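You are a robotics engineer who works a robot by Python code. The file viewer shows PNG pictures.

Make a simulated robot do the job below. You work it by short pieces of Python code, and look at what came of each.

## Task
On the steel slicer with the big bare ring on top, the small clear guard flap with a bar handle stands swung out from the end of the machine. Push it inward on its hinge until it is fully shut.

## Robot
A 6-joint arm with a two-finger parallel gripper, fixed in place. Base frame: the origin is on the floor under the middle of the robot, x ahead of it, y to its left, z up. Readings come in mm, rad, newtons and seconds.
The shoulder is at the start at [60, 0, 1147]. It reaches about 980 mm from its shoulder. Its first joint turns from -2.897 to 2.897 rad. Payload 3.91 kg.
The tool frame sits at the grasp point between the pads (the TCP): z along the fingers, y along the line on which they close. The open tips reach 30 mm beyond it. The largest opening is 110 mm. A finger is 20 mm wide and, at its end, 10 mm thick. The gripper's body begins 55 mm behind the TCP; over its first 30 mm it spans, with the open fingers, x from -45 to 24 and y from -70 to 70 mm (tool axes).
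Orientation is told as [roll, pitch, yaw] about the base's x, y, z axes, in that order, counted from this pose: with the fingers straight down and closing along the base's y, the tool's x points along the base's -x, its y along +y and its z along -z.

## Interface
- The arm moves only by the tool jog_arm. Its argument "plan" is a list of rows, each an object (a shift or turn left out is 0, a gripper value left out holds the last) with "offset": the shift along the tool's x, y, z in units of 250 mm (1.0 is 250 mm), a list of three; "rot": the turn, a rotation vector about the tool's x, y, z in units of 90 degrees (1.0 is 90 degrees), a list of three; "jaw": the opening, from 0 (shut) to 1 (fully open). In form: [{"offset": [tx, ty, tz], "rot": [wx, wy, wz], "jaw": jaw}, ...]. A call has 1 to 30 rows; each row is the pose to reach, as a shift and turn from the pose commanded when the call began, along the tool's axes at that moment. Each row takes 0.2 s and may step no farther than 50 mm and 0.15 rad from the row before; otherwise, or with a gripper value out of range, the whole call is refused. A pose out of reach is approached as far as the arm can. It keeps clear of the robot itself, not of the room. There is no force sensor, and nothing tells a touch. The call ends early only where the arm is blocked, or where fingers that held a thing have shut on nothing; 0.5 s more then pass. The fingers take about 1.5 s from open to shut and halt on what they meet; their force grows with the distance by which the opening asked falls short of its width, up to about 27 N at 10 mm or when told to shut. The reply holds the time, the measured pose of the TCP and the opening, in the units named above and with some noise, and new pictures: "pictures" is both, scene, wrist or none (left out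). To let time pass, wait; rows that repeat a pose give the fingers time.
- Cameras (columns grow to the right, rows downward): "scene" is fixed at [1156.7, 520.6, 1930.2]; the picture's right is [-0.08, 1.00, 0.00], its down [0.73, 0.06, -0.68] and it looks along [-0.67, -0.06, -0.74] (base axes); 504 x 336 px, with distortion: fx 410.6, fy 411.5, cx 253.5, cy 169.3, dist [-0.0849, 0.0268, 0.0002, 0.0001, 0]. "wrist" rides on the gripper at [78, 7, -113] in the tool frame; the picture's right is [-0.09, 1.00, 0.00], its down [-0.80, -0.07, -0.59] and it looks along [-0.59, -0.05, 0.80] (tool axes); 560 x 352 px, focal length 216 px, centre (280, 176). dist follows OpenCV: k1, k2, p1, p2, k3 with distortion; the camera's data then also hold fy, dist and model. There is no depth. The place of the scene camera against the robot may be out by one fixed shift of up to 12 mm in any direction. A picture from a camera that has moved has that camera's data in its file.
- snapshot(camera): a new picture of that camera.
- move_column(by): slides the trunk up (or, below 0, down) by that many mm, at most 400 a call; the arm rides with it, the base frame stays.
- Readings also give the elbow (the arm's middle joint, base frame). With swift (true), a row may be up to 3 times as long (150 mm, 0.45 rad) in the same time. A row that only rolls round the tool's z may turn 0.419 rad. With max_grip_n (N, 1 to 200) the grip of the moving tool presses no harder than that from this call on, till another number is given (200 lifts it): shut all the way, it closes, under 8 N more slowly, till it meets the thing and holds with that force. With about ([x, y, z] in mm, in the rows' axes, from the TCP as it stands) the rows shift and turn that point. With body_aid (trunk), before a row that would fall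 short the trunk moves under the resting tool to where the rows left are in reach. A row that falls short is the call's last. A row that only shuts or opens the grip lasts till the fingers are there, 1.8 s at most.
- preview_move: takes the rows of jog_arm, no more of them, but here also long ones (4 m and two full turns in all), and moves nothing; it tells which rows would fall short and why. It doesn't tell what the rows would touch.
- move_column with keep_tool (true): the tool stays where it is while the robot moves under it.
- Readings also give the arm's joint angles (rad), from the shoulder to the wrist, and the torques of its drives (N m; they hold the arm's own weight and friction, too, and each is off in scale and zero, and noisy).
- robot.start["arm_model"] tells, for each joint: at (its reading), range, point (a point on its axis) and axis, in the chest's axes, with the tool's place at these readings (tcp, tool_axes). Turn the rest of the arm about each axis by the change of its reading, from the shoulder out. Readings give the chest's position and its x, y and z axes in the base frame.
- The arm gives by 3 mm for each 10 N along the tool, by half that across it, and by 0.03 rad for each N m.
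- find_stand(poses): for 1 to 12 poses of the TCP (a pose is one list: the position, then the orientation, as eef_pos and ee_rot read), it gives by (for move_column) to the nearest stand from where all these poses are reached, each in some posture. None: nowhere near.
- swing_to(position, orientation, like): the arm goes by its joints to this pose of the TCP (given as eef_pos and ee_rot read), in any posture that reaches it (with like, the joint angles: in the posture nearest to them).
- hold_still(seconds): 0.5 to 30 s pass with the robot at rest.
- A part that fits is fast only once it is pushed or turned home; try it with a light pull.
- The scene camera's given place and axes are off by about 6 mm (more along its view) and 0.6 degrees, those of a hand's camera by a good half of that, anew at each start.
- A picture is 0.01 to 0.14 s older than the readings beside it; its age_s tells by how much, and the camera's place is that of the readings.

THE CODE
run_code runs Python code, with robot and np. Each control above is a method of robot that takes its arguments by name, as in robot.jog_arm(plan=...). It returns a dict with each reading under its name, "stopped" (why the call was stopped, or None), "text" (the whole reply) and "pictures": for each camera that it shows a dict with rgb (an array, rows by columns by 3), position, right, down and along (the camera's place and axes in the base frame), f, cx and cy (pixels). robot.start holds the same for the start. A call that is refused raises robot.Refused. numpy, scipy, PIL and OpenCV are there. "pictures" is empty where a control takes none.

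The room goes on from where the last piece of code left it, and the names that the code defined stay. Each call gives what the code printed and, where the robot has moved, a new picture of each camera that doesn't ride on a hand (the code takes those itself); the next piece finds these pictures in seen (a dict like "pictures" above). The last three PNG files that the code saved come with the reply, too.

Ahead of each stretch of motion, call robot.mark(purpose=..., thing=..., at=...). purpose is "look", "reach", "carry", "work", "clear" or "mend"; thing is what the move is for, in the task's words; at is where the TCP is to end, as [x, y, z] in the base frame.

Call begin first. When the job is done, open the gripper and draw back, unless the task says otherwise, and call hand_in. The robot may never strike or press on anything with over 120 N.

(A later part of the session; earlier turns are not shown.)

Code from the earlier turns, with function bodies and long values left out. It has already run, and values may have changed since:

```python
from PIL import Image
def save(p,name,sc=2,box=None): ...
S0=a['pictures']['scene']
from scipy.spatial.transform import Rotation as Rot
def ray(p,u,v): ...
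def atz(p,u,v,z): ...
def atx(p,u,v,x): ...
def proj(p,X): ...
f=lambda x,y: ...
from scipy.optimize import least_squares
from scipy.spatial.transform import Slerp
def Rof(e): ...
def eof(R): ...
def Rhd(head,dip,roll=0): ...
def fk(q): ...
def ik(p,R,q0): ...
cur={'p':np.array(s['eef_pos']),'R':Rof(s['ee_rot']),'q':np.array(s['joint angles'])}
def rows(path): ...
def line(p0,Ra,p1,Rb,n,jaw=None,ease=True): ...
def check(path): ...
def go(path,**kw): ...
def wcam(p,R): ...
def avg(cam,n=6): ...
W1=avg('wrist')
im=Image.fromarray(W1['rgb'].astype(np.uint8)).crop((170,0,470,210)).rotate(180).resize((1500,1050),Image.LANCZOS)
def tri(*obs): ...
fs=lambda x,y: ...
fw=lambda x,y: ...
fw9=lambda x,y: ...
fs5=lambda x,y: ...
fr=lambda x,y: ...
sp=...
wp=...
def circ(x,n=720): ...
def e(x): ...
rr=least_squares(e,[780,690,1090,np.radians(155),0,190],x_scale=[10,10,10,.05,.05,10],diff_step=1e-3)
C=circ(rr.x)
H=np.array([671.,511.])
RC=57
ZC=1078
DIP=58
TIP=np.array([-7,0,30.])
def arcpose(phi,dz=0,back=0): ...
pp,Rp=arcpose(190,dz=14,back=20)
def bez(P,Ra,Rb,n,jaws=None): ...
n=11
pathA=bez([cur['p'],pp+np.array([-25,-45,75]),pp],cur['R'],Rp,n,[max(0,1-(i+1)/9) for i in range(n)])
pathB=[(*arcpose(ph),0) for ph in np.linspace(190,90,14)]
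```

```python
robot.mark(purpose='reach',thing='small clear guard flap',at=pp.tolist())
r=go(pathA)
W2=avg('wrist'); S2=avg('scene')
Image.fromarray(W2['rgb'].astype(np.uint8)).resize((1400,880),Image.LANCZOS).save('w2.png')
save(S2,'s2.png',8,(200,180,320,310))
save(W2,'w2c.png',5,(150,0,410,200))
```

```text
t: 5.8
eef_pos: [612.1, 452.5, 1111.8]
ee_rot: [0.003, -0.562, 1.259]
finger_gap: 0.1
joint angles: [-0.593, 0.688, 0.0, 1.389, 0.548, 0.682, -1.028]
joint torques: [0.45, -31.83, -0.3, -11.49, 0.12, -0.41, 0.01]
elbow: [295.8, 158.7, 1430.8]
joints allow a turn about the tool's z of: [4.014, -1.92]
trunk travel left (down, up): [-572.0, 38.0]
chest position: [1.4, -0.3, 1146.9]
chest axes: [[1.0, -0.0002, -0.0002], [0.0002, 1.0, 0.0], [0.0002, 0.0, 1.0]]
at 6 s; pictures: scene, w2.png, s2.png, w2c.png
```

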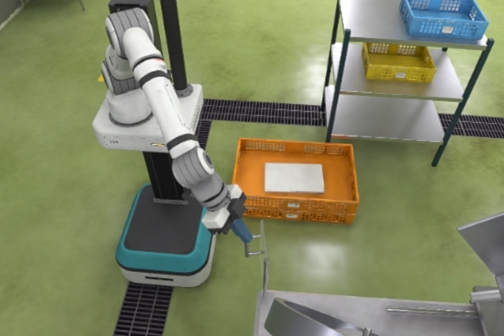

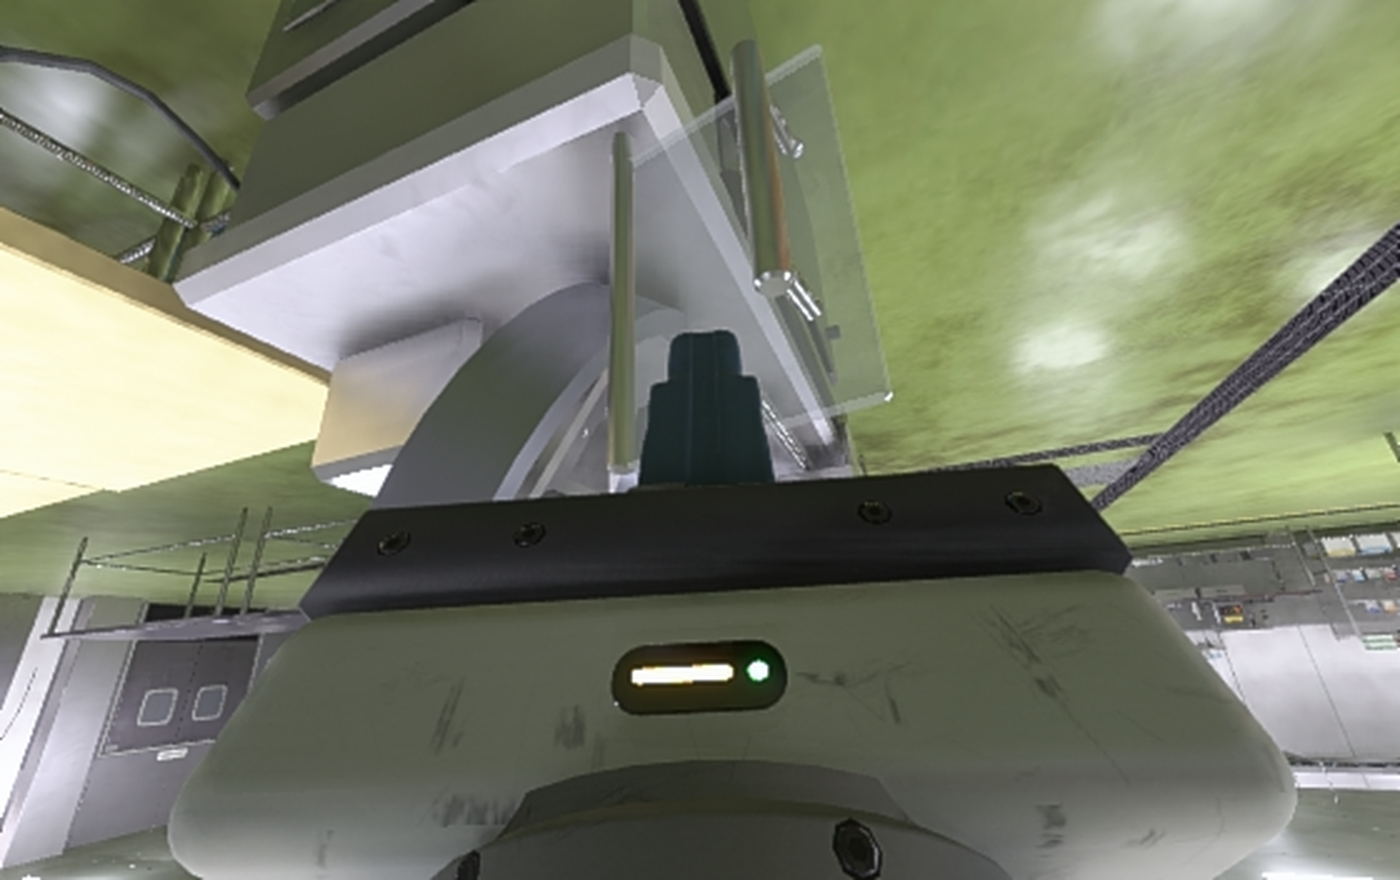

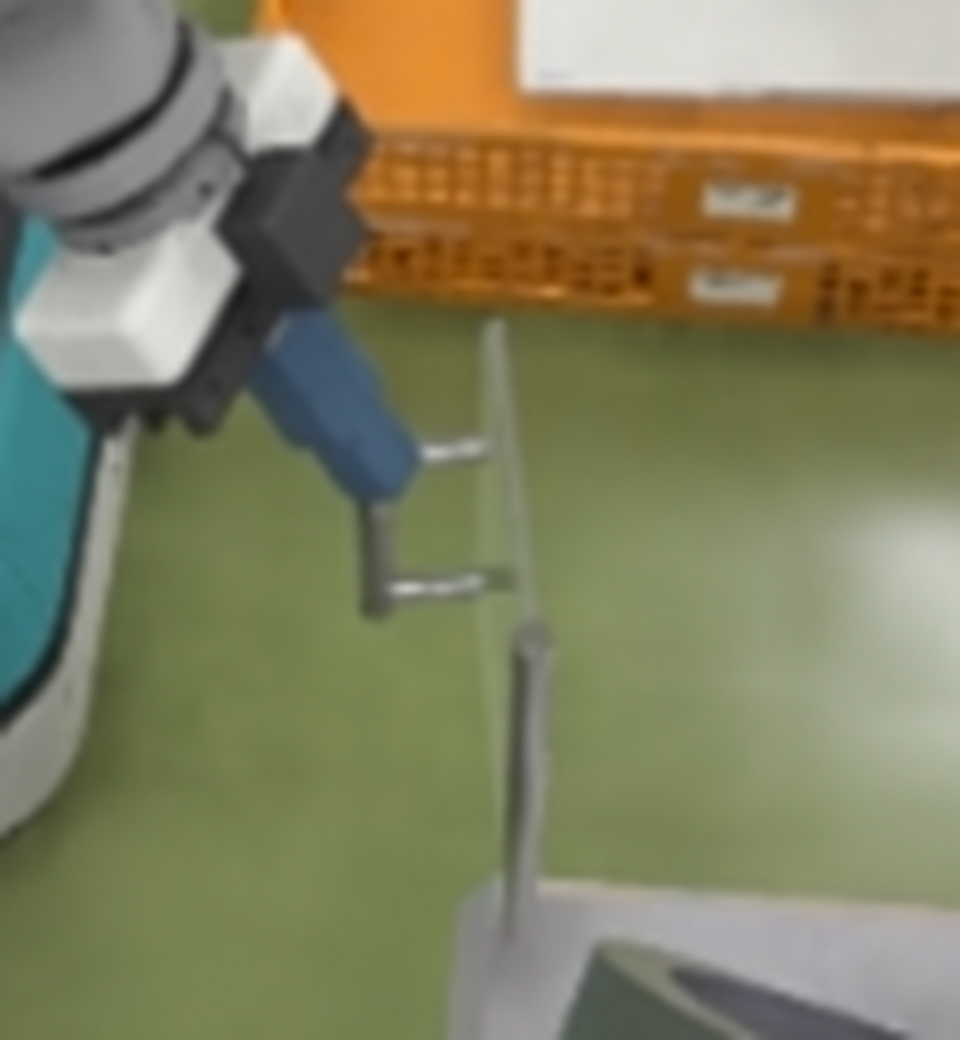

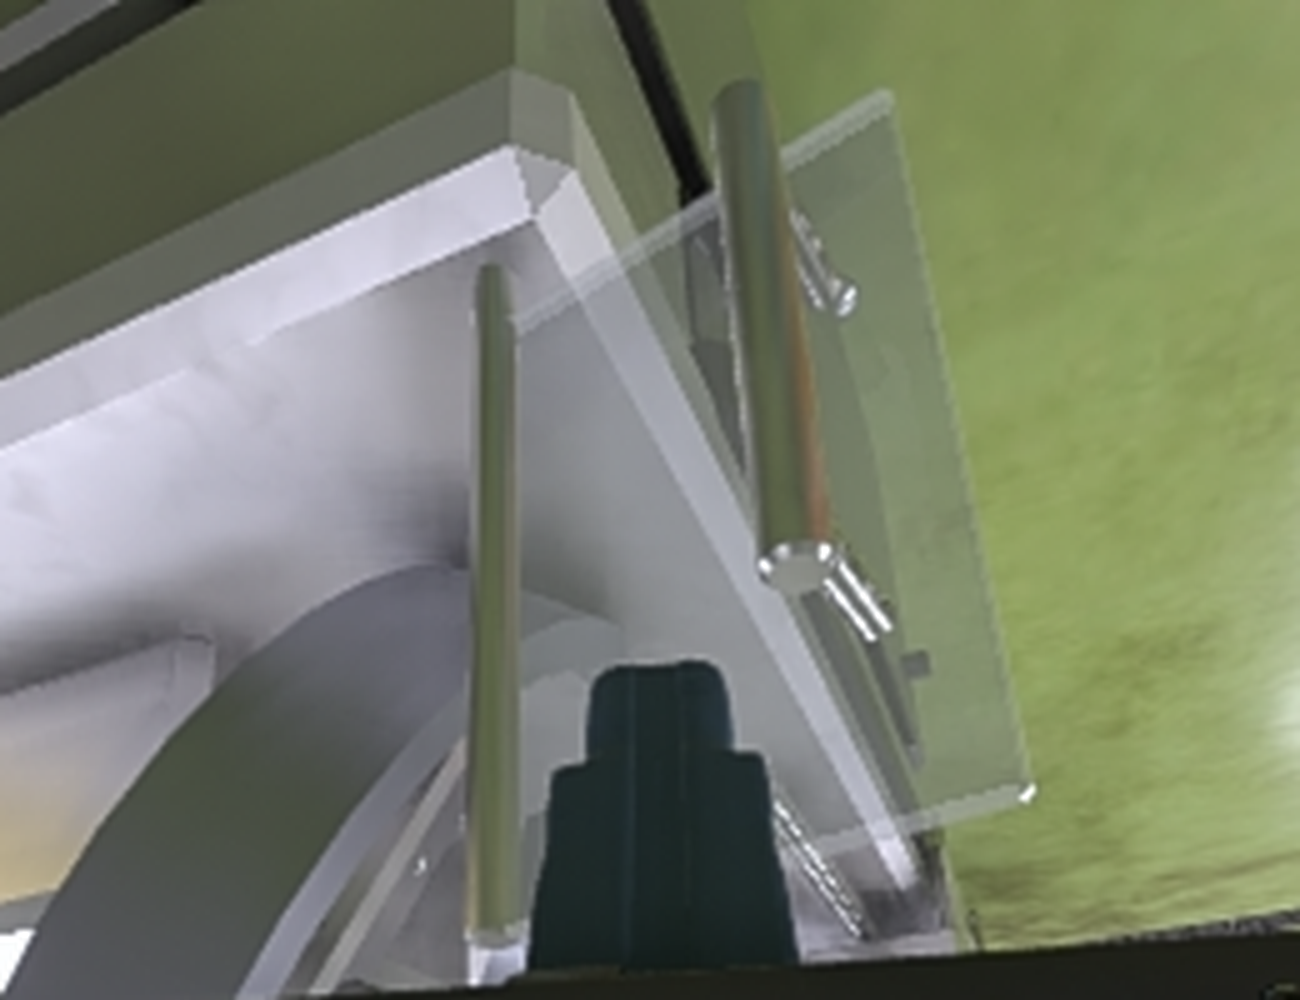

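```python
f2=lambda x,y:(150+x/5-.5,y/5-.5)
obs={'hinge top':(fs(415,597),fw9(326,1045),f2(497,948)),
'hinge bot':(fs(395,1050),fw9(285,295),f2(493,277)),
'tip top':(fs(357,120),fw9(606,787),f2(1031,791)),
'handle top':(fs(177,295),fw9(343,655),f2(800,570)),
'handle bot':(fs(180,550),fw9(313,130),f2(737,102)),
'deck corner':(fs(330,975),fw9(285,140),f2(545,158))}
for k,(a,b,c) in obs.items():
    print(k,tri((W1,*b),(W2,*c)),tri((S0,*a),(W2,*c)),tri((S0,*a),(W1,*b),(W2,*c)))
print('edge',atz(W2,*f2(535,217),905),atz(W2,*f2(900,888),905),atz(W2,*f2(0,449),905))
print('tip in wrist',(proj(W2,[np.array(r['eef_pos'])+Rof(r['ee_rot'])@np.array(v) for v in([10,0,30],[5,0,30],[0,0,30])])+.5-[150,0])*5)
print('tip in scene',(proj(S2,[np.array(r['eef_pos'])+Rof(r['ee_rot'])@np.array(v) for v in([-7,10,30],[-7,-10,30],[0,0,30])])+.5-[200,180])*8)
r2=r
```

```text
hinge top (array([ 664.9,  508.8, 1099. ]), [0.2, 0.2]) (array([ 669.4,  510.8, 1096.4]), [3.1, 3.1]) (array([ 669.3,  511.2, 1096.4]), [3.5, 0.7, 2.8])
hinge bot (array([668.6, 512. , 915.5]), [0.7, 0.7]) (array([673.6, 512.5, 908. ]), [4.2, 4.2]) (array([673.6, 513.6, 909.3]), [5.4, 2.7, 3.3])
tip top (array([ 564.8,  493.8, 1097.2]), [1.7, 1.7]) (array([ 563.6,  489.9, 1097.6]), [0.8, 0.8]) (array([ 563.8,  490.9, 1098.7]), [0.8, 2.2, 1.9])
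handle top (array([ 588.9,  459.9, 1072. ]), [1.5, 1.5]) (array([ 589.4,  456. , 1071.6]), [1.8, 1.8]) (array([ 589.3,  457.6, 1072.3]), [3.2, 3.0, 1.2])
handle bot (array([589.9, 460.9, 971.1]), [1.1, 1.1]) (array([591.1, 456.3, 972.9]), [2.5, 2.5]) (array([590.3, 458.1, 972.4]), [4.2, 3.3, 0.9])
deck corner (array([645.5, 497.1, 903.8]), [0.7, 0.7]) (array([650.4, 497. , 895.5]), [4.8, 4.8]) (array([650.5, 498.2, 897.1]), [6.2, 3.1, 3.7])
edge [654.354 507.985 905.   ] [ 656.999 1045.637  905.   ] [843.099 507.591 905.   ]
tip in wrist [[634.32  680.826]
 [637.721 711.853]
 [640.998 741.744]]
tip in scene [[437.645 456.82 ]
 [412.01  509.254]
 [406.816 483.206]]
at 6 s; pictures: none, as the robot has not moved
```

```python
H=np.array([668.,511.]); RC=58; ZC=1078
path=[(*arcpose(190,dz=7,back=14),0),(*arcpose(190,dz=2,back=7),0)]+[(*arcpose(ph),0) for ph in list(np.linspace(190,106,13))+[101,97.5,95]]
robot.mark(purpose='work',thing='small clear guard flap',at=path[-1][0].tolist())
r=go(path); r3=r; print(path[-1][0])
W3=avg('wrist'); S3=avg('scene')
save(S3,'s3.png',8,(220,190,350,320))
save(W3,'w3c.png',5,(150,0,410,200))
```

```text
t: 9.9
eef_pos: [637.8, 563.4, 1099.3]
ee_rot: [-0.001, -0.561, 0.194]
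finger_gap: 0.1
joint angles: [-0.857, 0.976, 0.0, 0.878, -0.44, 0.878, 0.874]
joint torques: [0.86, -37.48, -0.07, -12.19, -0.36, -0.42, 0.05]
elbow: [292.1, 266.1, 1337.1]
joints allow a turn about the tool's z of: [2.094, -3.84]
trunk travel left (down, up): [-572.0, 38.0]
chest position: [1.3, -0.2, 1146.9]
chest axes: [[1.0, -0.0001, -0.0001], [0.0001, 1.0, 0.0], [0.0001, 0.0, 1.0]]
[ 638.068  564.236 1099.732]
at 10 s; pictures: scene, s3.png, w3c.png
```

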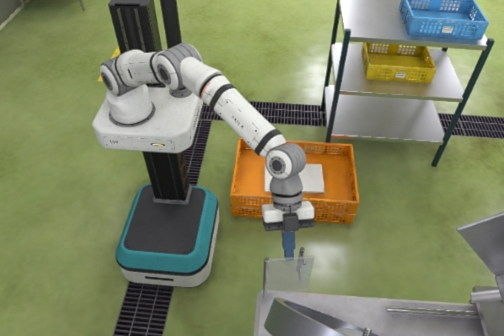

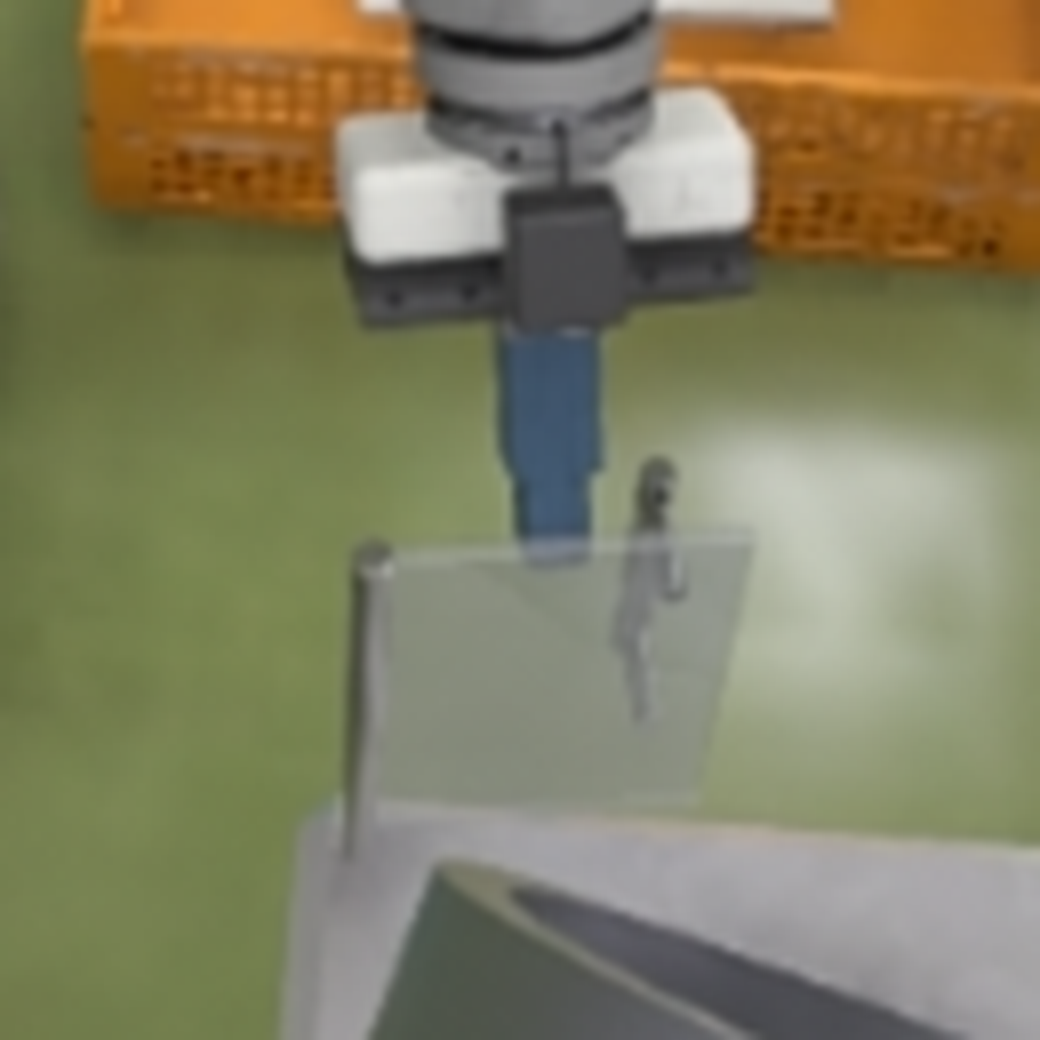

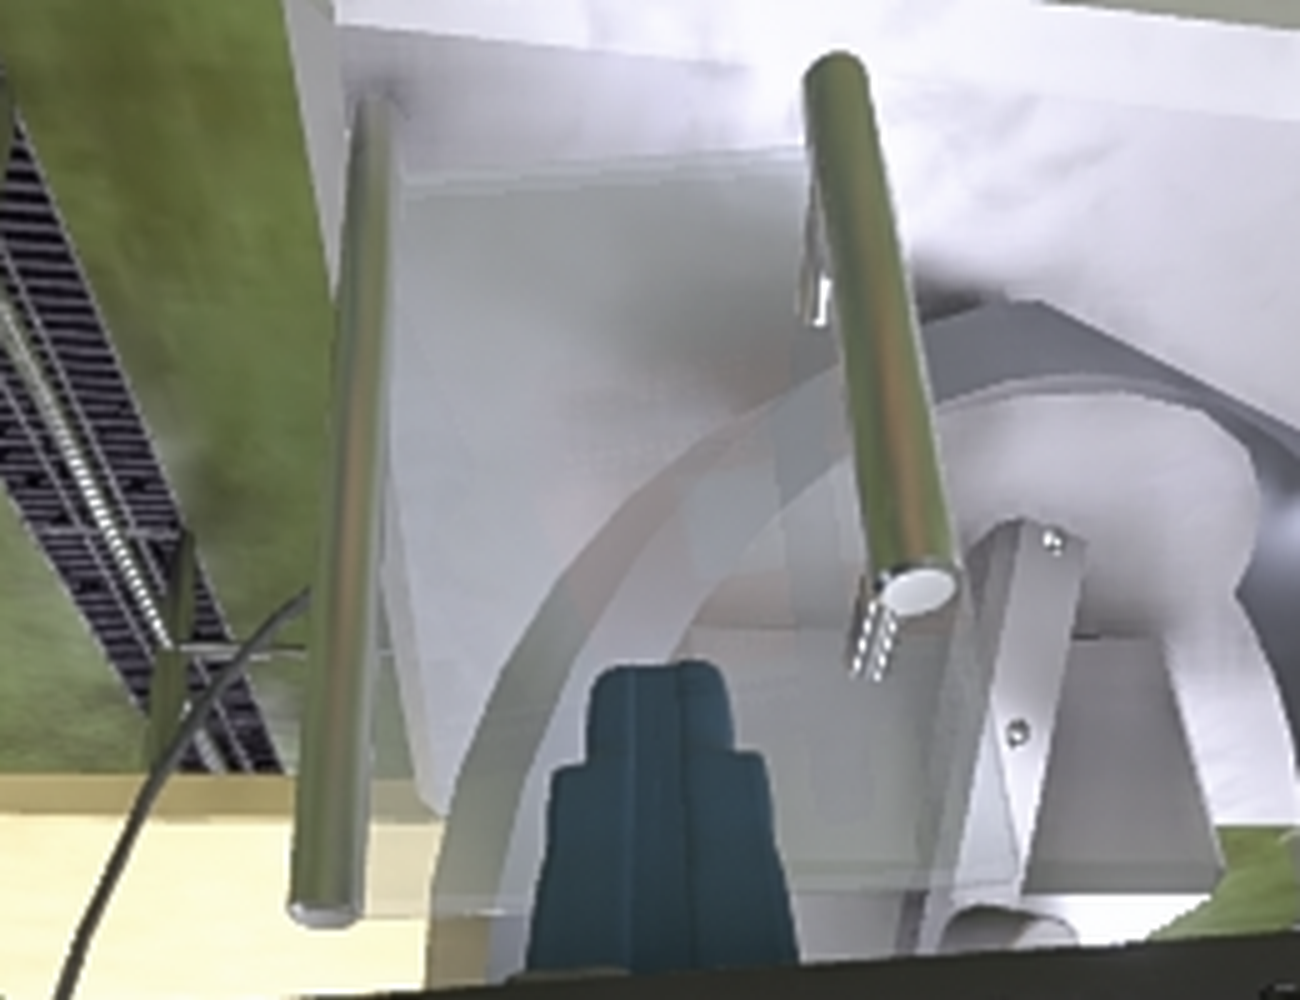

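```python
f3=lambda x,y:(220+x/8-.5,190+y/8-.5)
ang=lambda a,b:np.degrees(np.arctan2(b[1]-a[1],b[0]-a[0]))%360
print('scene flap',ang(atz(S3,*f3(373,558),1097),atz(S3,*f3(757,537),1097)))
print('wrist flap bottom',ang(atz(W3,*f2(405,190),945),atz(W3,*f2(800,160),945)),'deck',ang(atz(W3,*f2(340,25),905),atz(W3,*f2(1290,121),905)))
print('hinge',tri((W3,*f2(325,913)),(W2,*f2(497,948))),tri((W3,*f2(325,913)),(W1,*fw9(326,1045))))
print('handle',atz(W3,*f2(918,591),1072),atz(W2,*f2(800,570),1072))
print('turned',ang(H,atz(W2,*f2(800,570),1072))-ang(H,atz(W3,*f2(918,591),1072)))
```

```text
scene flap 98.13216544128045
wrist flap bottom 99.36873470521584 deck 89.88898857688041
hinge (array([ 670.2,  518. , 1095.4]), [0.3, 0.3]) (array([ 675.7,  516.9, 1092.8]), [0.3, 0.3])
handle [ 617.695  596.292 1072.   ] [ 588.175  457.503 1072.   ]
turned 93.29695791495053
at 10 s; pictures: none, as the robot has not moved
```

```python
pe,Re=arcpose(90); pe=pe+np.array([6,0,0])
path=line(cur['p'],cur['R'],pe,Re,5,0)
print(cur['p'],pe)
robot.mark(purpose='work',thing='small clear guard flap',at=pe.tolist())
r=go(path); r4=r
W4=avg('wrist'); S4=avg('scene')
save(S4,'s4.png',8,(220,190,350,320))
save(W4,'w4c.png',5,(150,0,410,200))
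```

```text
[ 638.068  564.236 1099.732] [ 648.626  565.961 1099.732]
t: 11.1
eef_pos: [644.8, 566.2, 1100.3]
ee_rot: [-0.004, -0.555, 0.138]
finger_gap: 0.1
joint angles: [-0.855, 1.026, 0.0, 0.775, -0.442, 0.953, 0.906]
joint torques: [1.78, -37.75, -0.07, -13.88, -0.8, -0.88, 0.02]
elbow: [296.0, 274.3, 1322.2]
joints allow a turn about the tool's z of: [2.094, -3.84]
trunk travel left (down, up): [-572.0, 38.0]
chest position: [0.8, -0.1, 1146.9]
chest axes: [[1.0, -0.0001, 0.0003], [0.0001, 1.0, -0.0001], [-0.0003, 0.0001, 1.0]]
at 11 s; pictures: scene, s4.png, w4c.png
```

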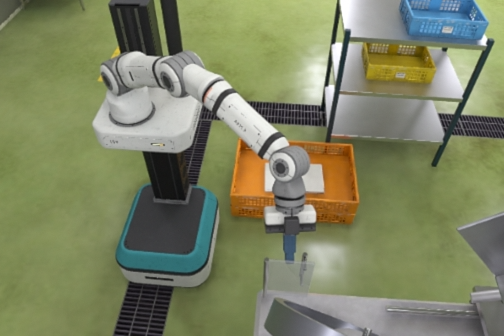

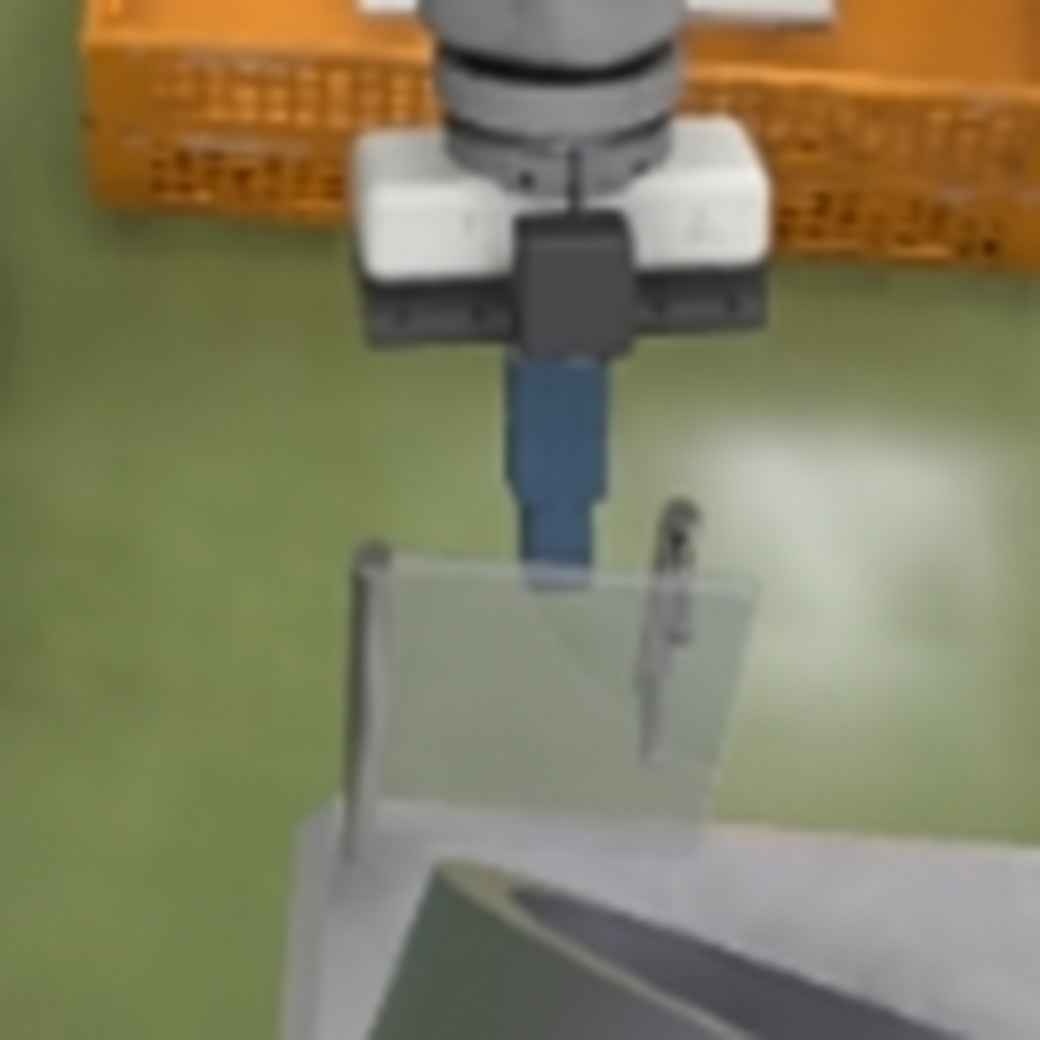

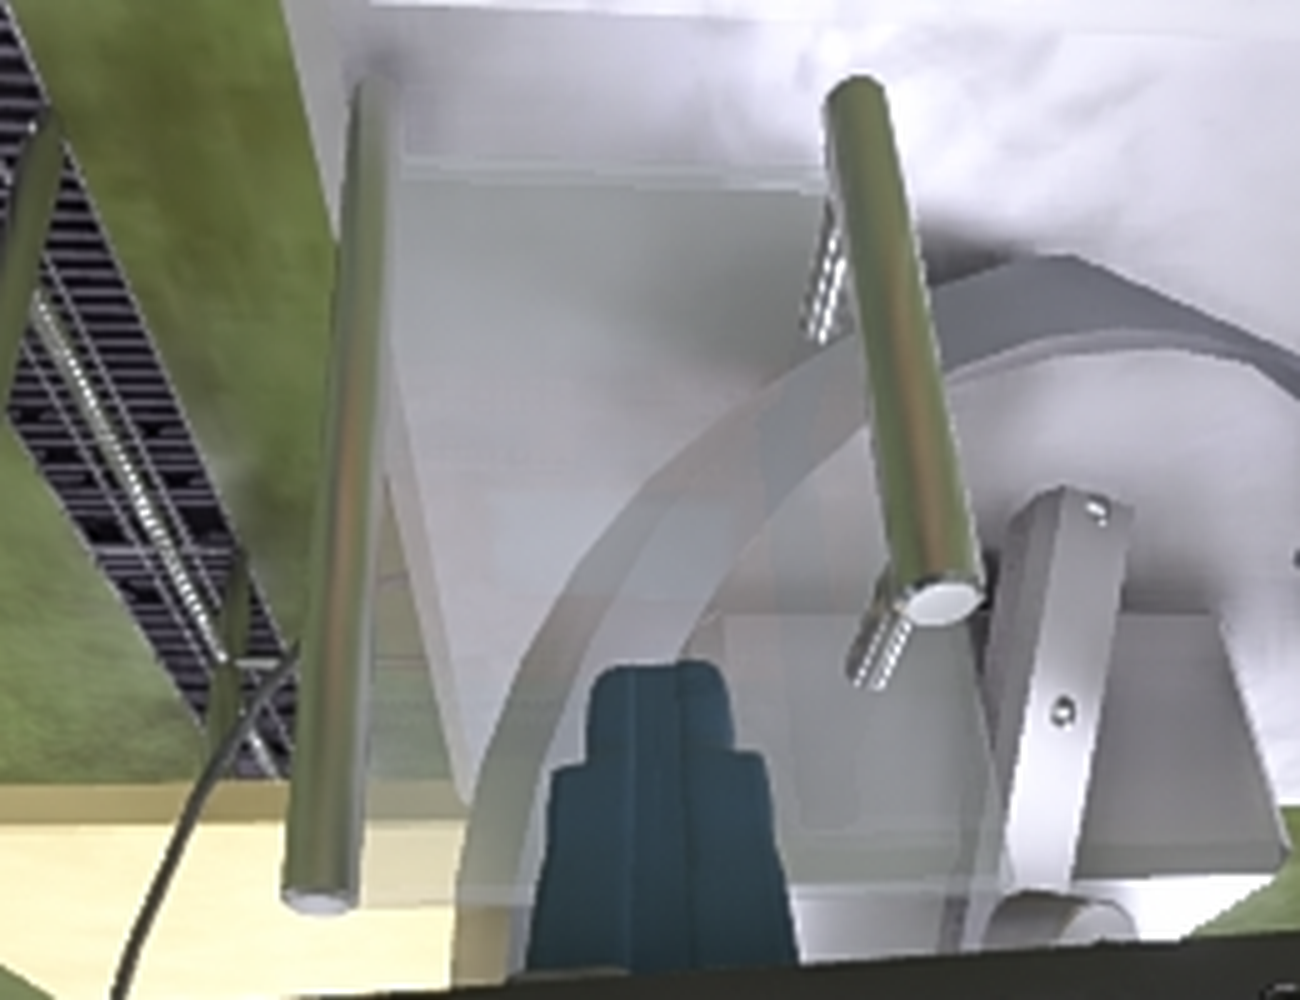

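```python
print('scene flap',ang(atz(S4,*f3(373,558),1097),atz(S4,*f3(760,585),1097)),'deck',ang(atz(S4,*f3(400,803),900),atz(S4,*f3(1035,848),900)))
from scipy.ndimage import gaussian_filter1d as gf
def edge(P,us,v0,v1,hw,sign):
    g=P['rgb'].mean(2); out=[]
    for u in us:
        vc=int(round(np.interp(u,[us[0],us[-1]],[v0,v1]))); lo=max(vc-hw,0)
        col=g[lo:vc+hw+1,u]; d=np.clip(sign*np.diff(col),0,None); k=d.argmax(); a=max(k-1,0); w=d[a:k+2]
        out.append((u,lo+.5+(w*np.arange(a,a+len(w))).sum()/max(w.sum(),1e-6)))
    out=np.array(out); c=np.polyfit(out[:,0],out[:,1],1)
    for _ in range(3):
        m=abs(np.polyval(c,out[:,0])-out[:,1])<.6; c=np.polyfit(out[m,0],out[m,1],1)
    return [(us[0],np.polyval(c,us[0])),(us[-1],np.polyval(c,us[-1]))],m.mean()
e1,m1=edge(W4,list(range(233,312)),35,38,2,-1); e2,m2=edge(W4,list(range(228,330)),0.5,4,2,-1)
print(e1,m1,e2,m2)
print('wrist flap',ang(atz(W4,*e1[0],945),atz(W4,*e1[1],945)),'deck',ang(atz(W4,*e2[0],905),atz(W4,*e2[1],905)))
print('handle',atz(W4,*f2(940,602),1072),ang(H,atz(W3,*f2(918,591),1072))-ang(H,atz(W4,*f2(940,602),1072)))
q=np.array(r4['joint angles']); p0,Rr,_=fk(q); J=[]
for i in (0,1,3,4,5,6):
    dq=q.copy(); dq[i]+=1e-4; p,R_,_=fk(dq); J.append((p+R_@TIP-p0-Rr@TIP)/1e-4/1000)
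print(np.array(J)); print(np.delete(np.array(r4['joint torques'])-r3['joint torques'],2))
```

```text
scene flap 90.04885958892618 deck 90.01669846644873
[(233, np.float64(35.779353467905416)), (311, np.float64(37.95890717670291))] 0.8734177215189873 [(228, np.float64(0.33462412598517055)), (329, np.float64(4.1721374377668585))] 0.9019607843137255
wrist flap 90.02603735813352 deck 90.10622047950757
handle [ 630.946  603.672 1072.   ] 8.73829333998809
[[ 0.568 -0.608 -0.   ]
 [-0.045 -0.052 -0.828]
 [-0.16  -0.184 -0.466]
 [-0.14   0.096 -0.084]
 [-0.095 -0.2   -0.08 ]
 [ 0.001 -0.007  0.   ]]
[ 0.92 -0.27 -1.69 -0.44 -0.46 -0.03]
at 11 s; pictures: none, as the robot has not moved
```

```python
pf=np.array([530,530,1220.]); n=10
path=bez([cur['p'],cur['p']+np.array([-60,-8,60]),pf],cur['R'],Rhd(12,56),n,[0,0,0.05,0.18,0.32,0.46,0.6,0.74,0.88,1])
robot.mark(purpose='clear',thing='small clear guard flap',at=pf.tolist())
r=go(path)
W5=avg('wrist'); S5=avg('scene')
save(S5,'s5.png',8,(220,190,350,320))
save(W5,'w5c.png',5,(150,0,410,200))
for P in (S4,S5):
    print(edge(P,list(range(270,284))+list(range(296,301))+list(range(308,314)),259,262,3,1))
```

```text
t: 13.4
eef_pos: [529.7, 529.7, 1222.3]
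ee_rot: [0.005, -0.588, 0.204]
finger_gap: 109.8
joint angles: [-0.955, 0.586, 0.0, 1.269, -0.506, 0.895, 0.993]
joint torques: [0.98, -29.17, 0.02, -12.95, -0.31, -0.3, 0.0]
elbow: [206.3, 207.3, 1462.0]
joints allow a turn about the tool's z of: [1.92, -4.014]
trunk travel left (down, up): [-572.0, 38.0]
chest position: [1.3, -0.3, 1146.9]
chest axes: [[1.0, -0.0001, -0.0001], [0.0001, 1.0, 0.0], [0.0001, 0.0, 1.0]]
([(270, np.float64(258.83016059545804)), (313, np.float64(262.6275239276903))], np.float64(1.0))
([(270, np.float64(258.7928905782294)), (313, np.float64(262.56155521338934))], np.float64(1.0))
at 13 s; pictures: scene, s5.png, w5c.png
```

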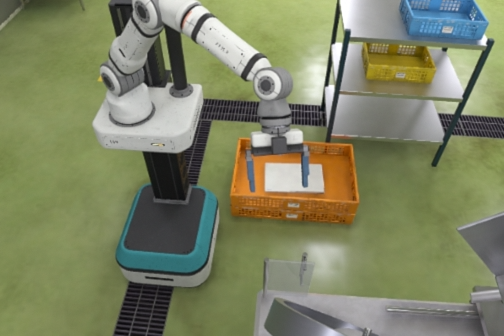

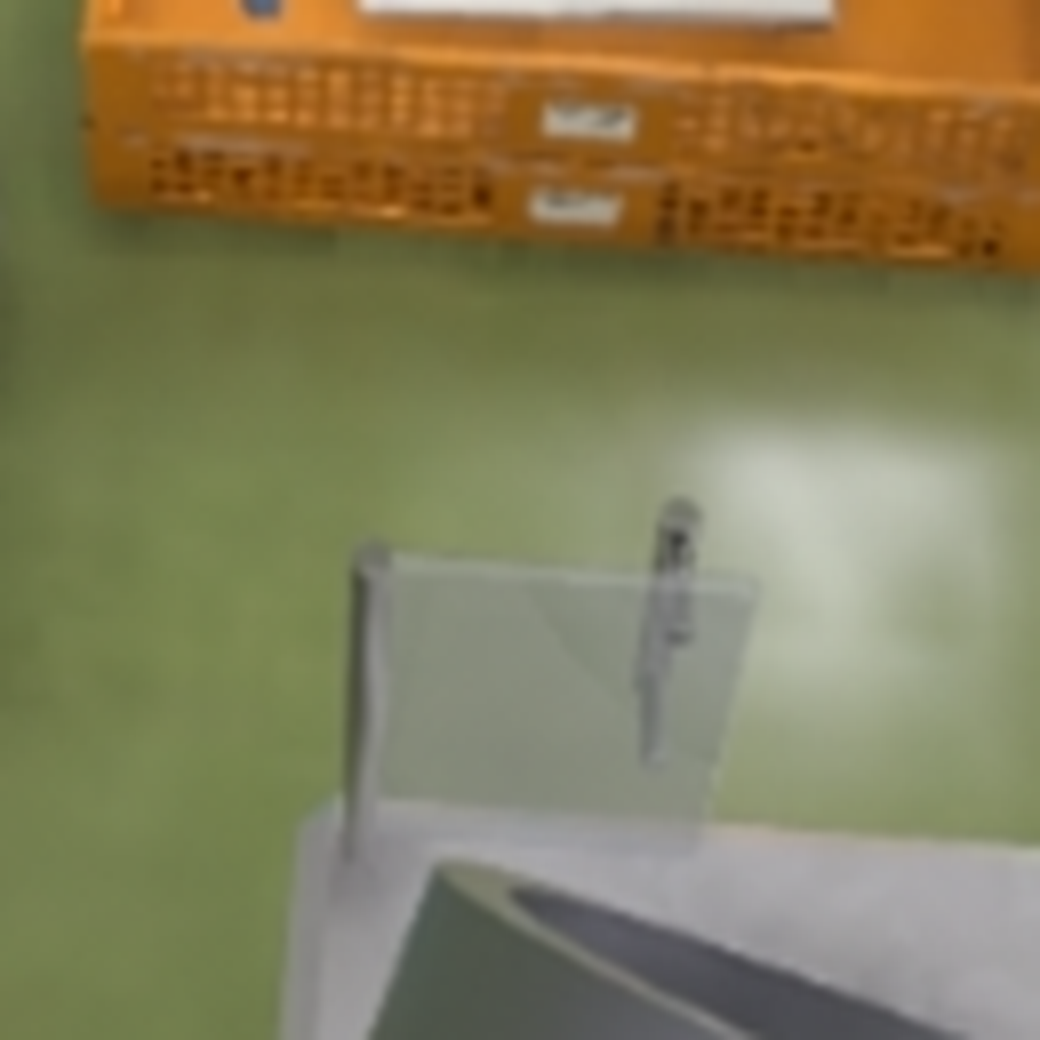

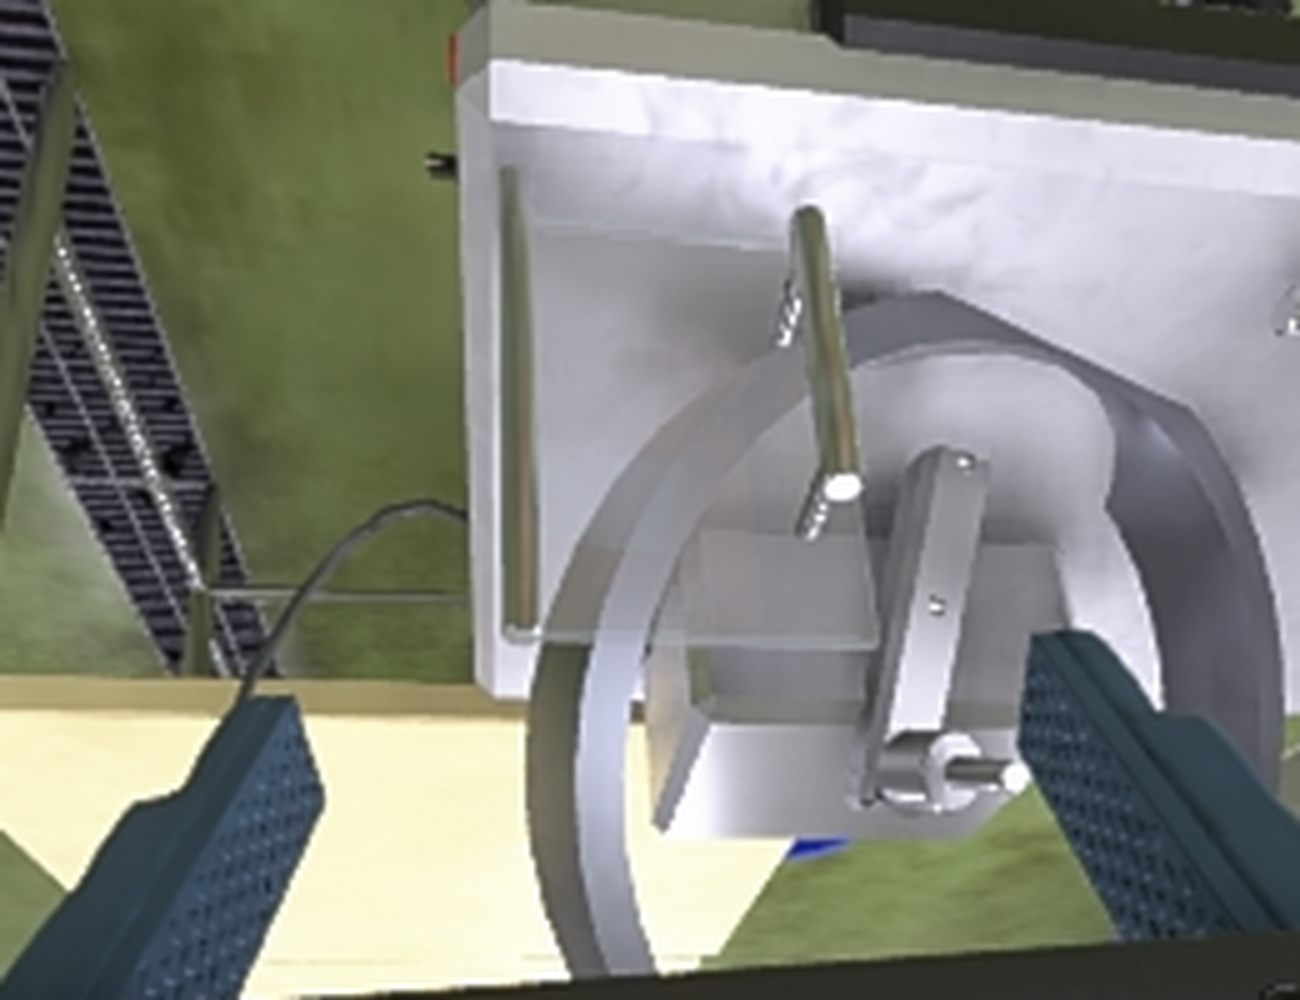

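Request:
hand_in()

```text
Handed in.
```

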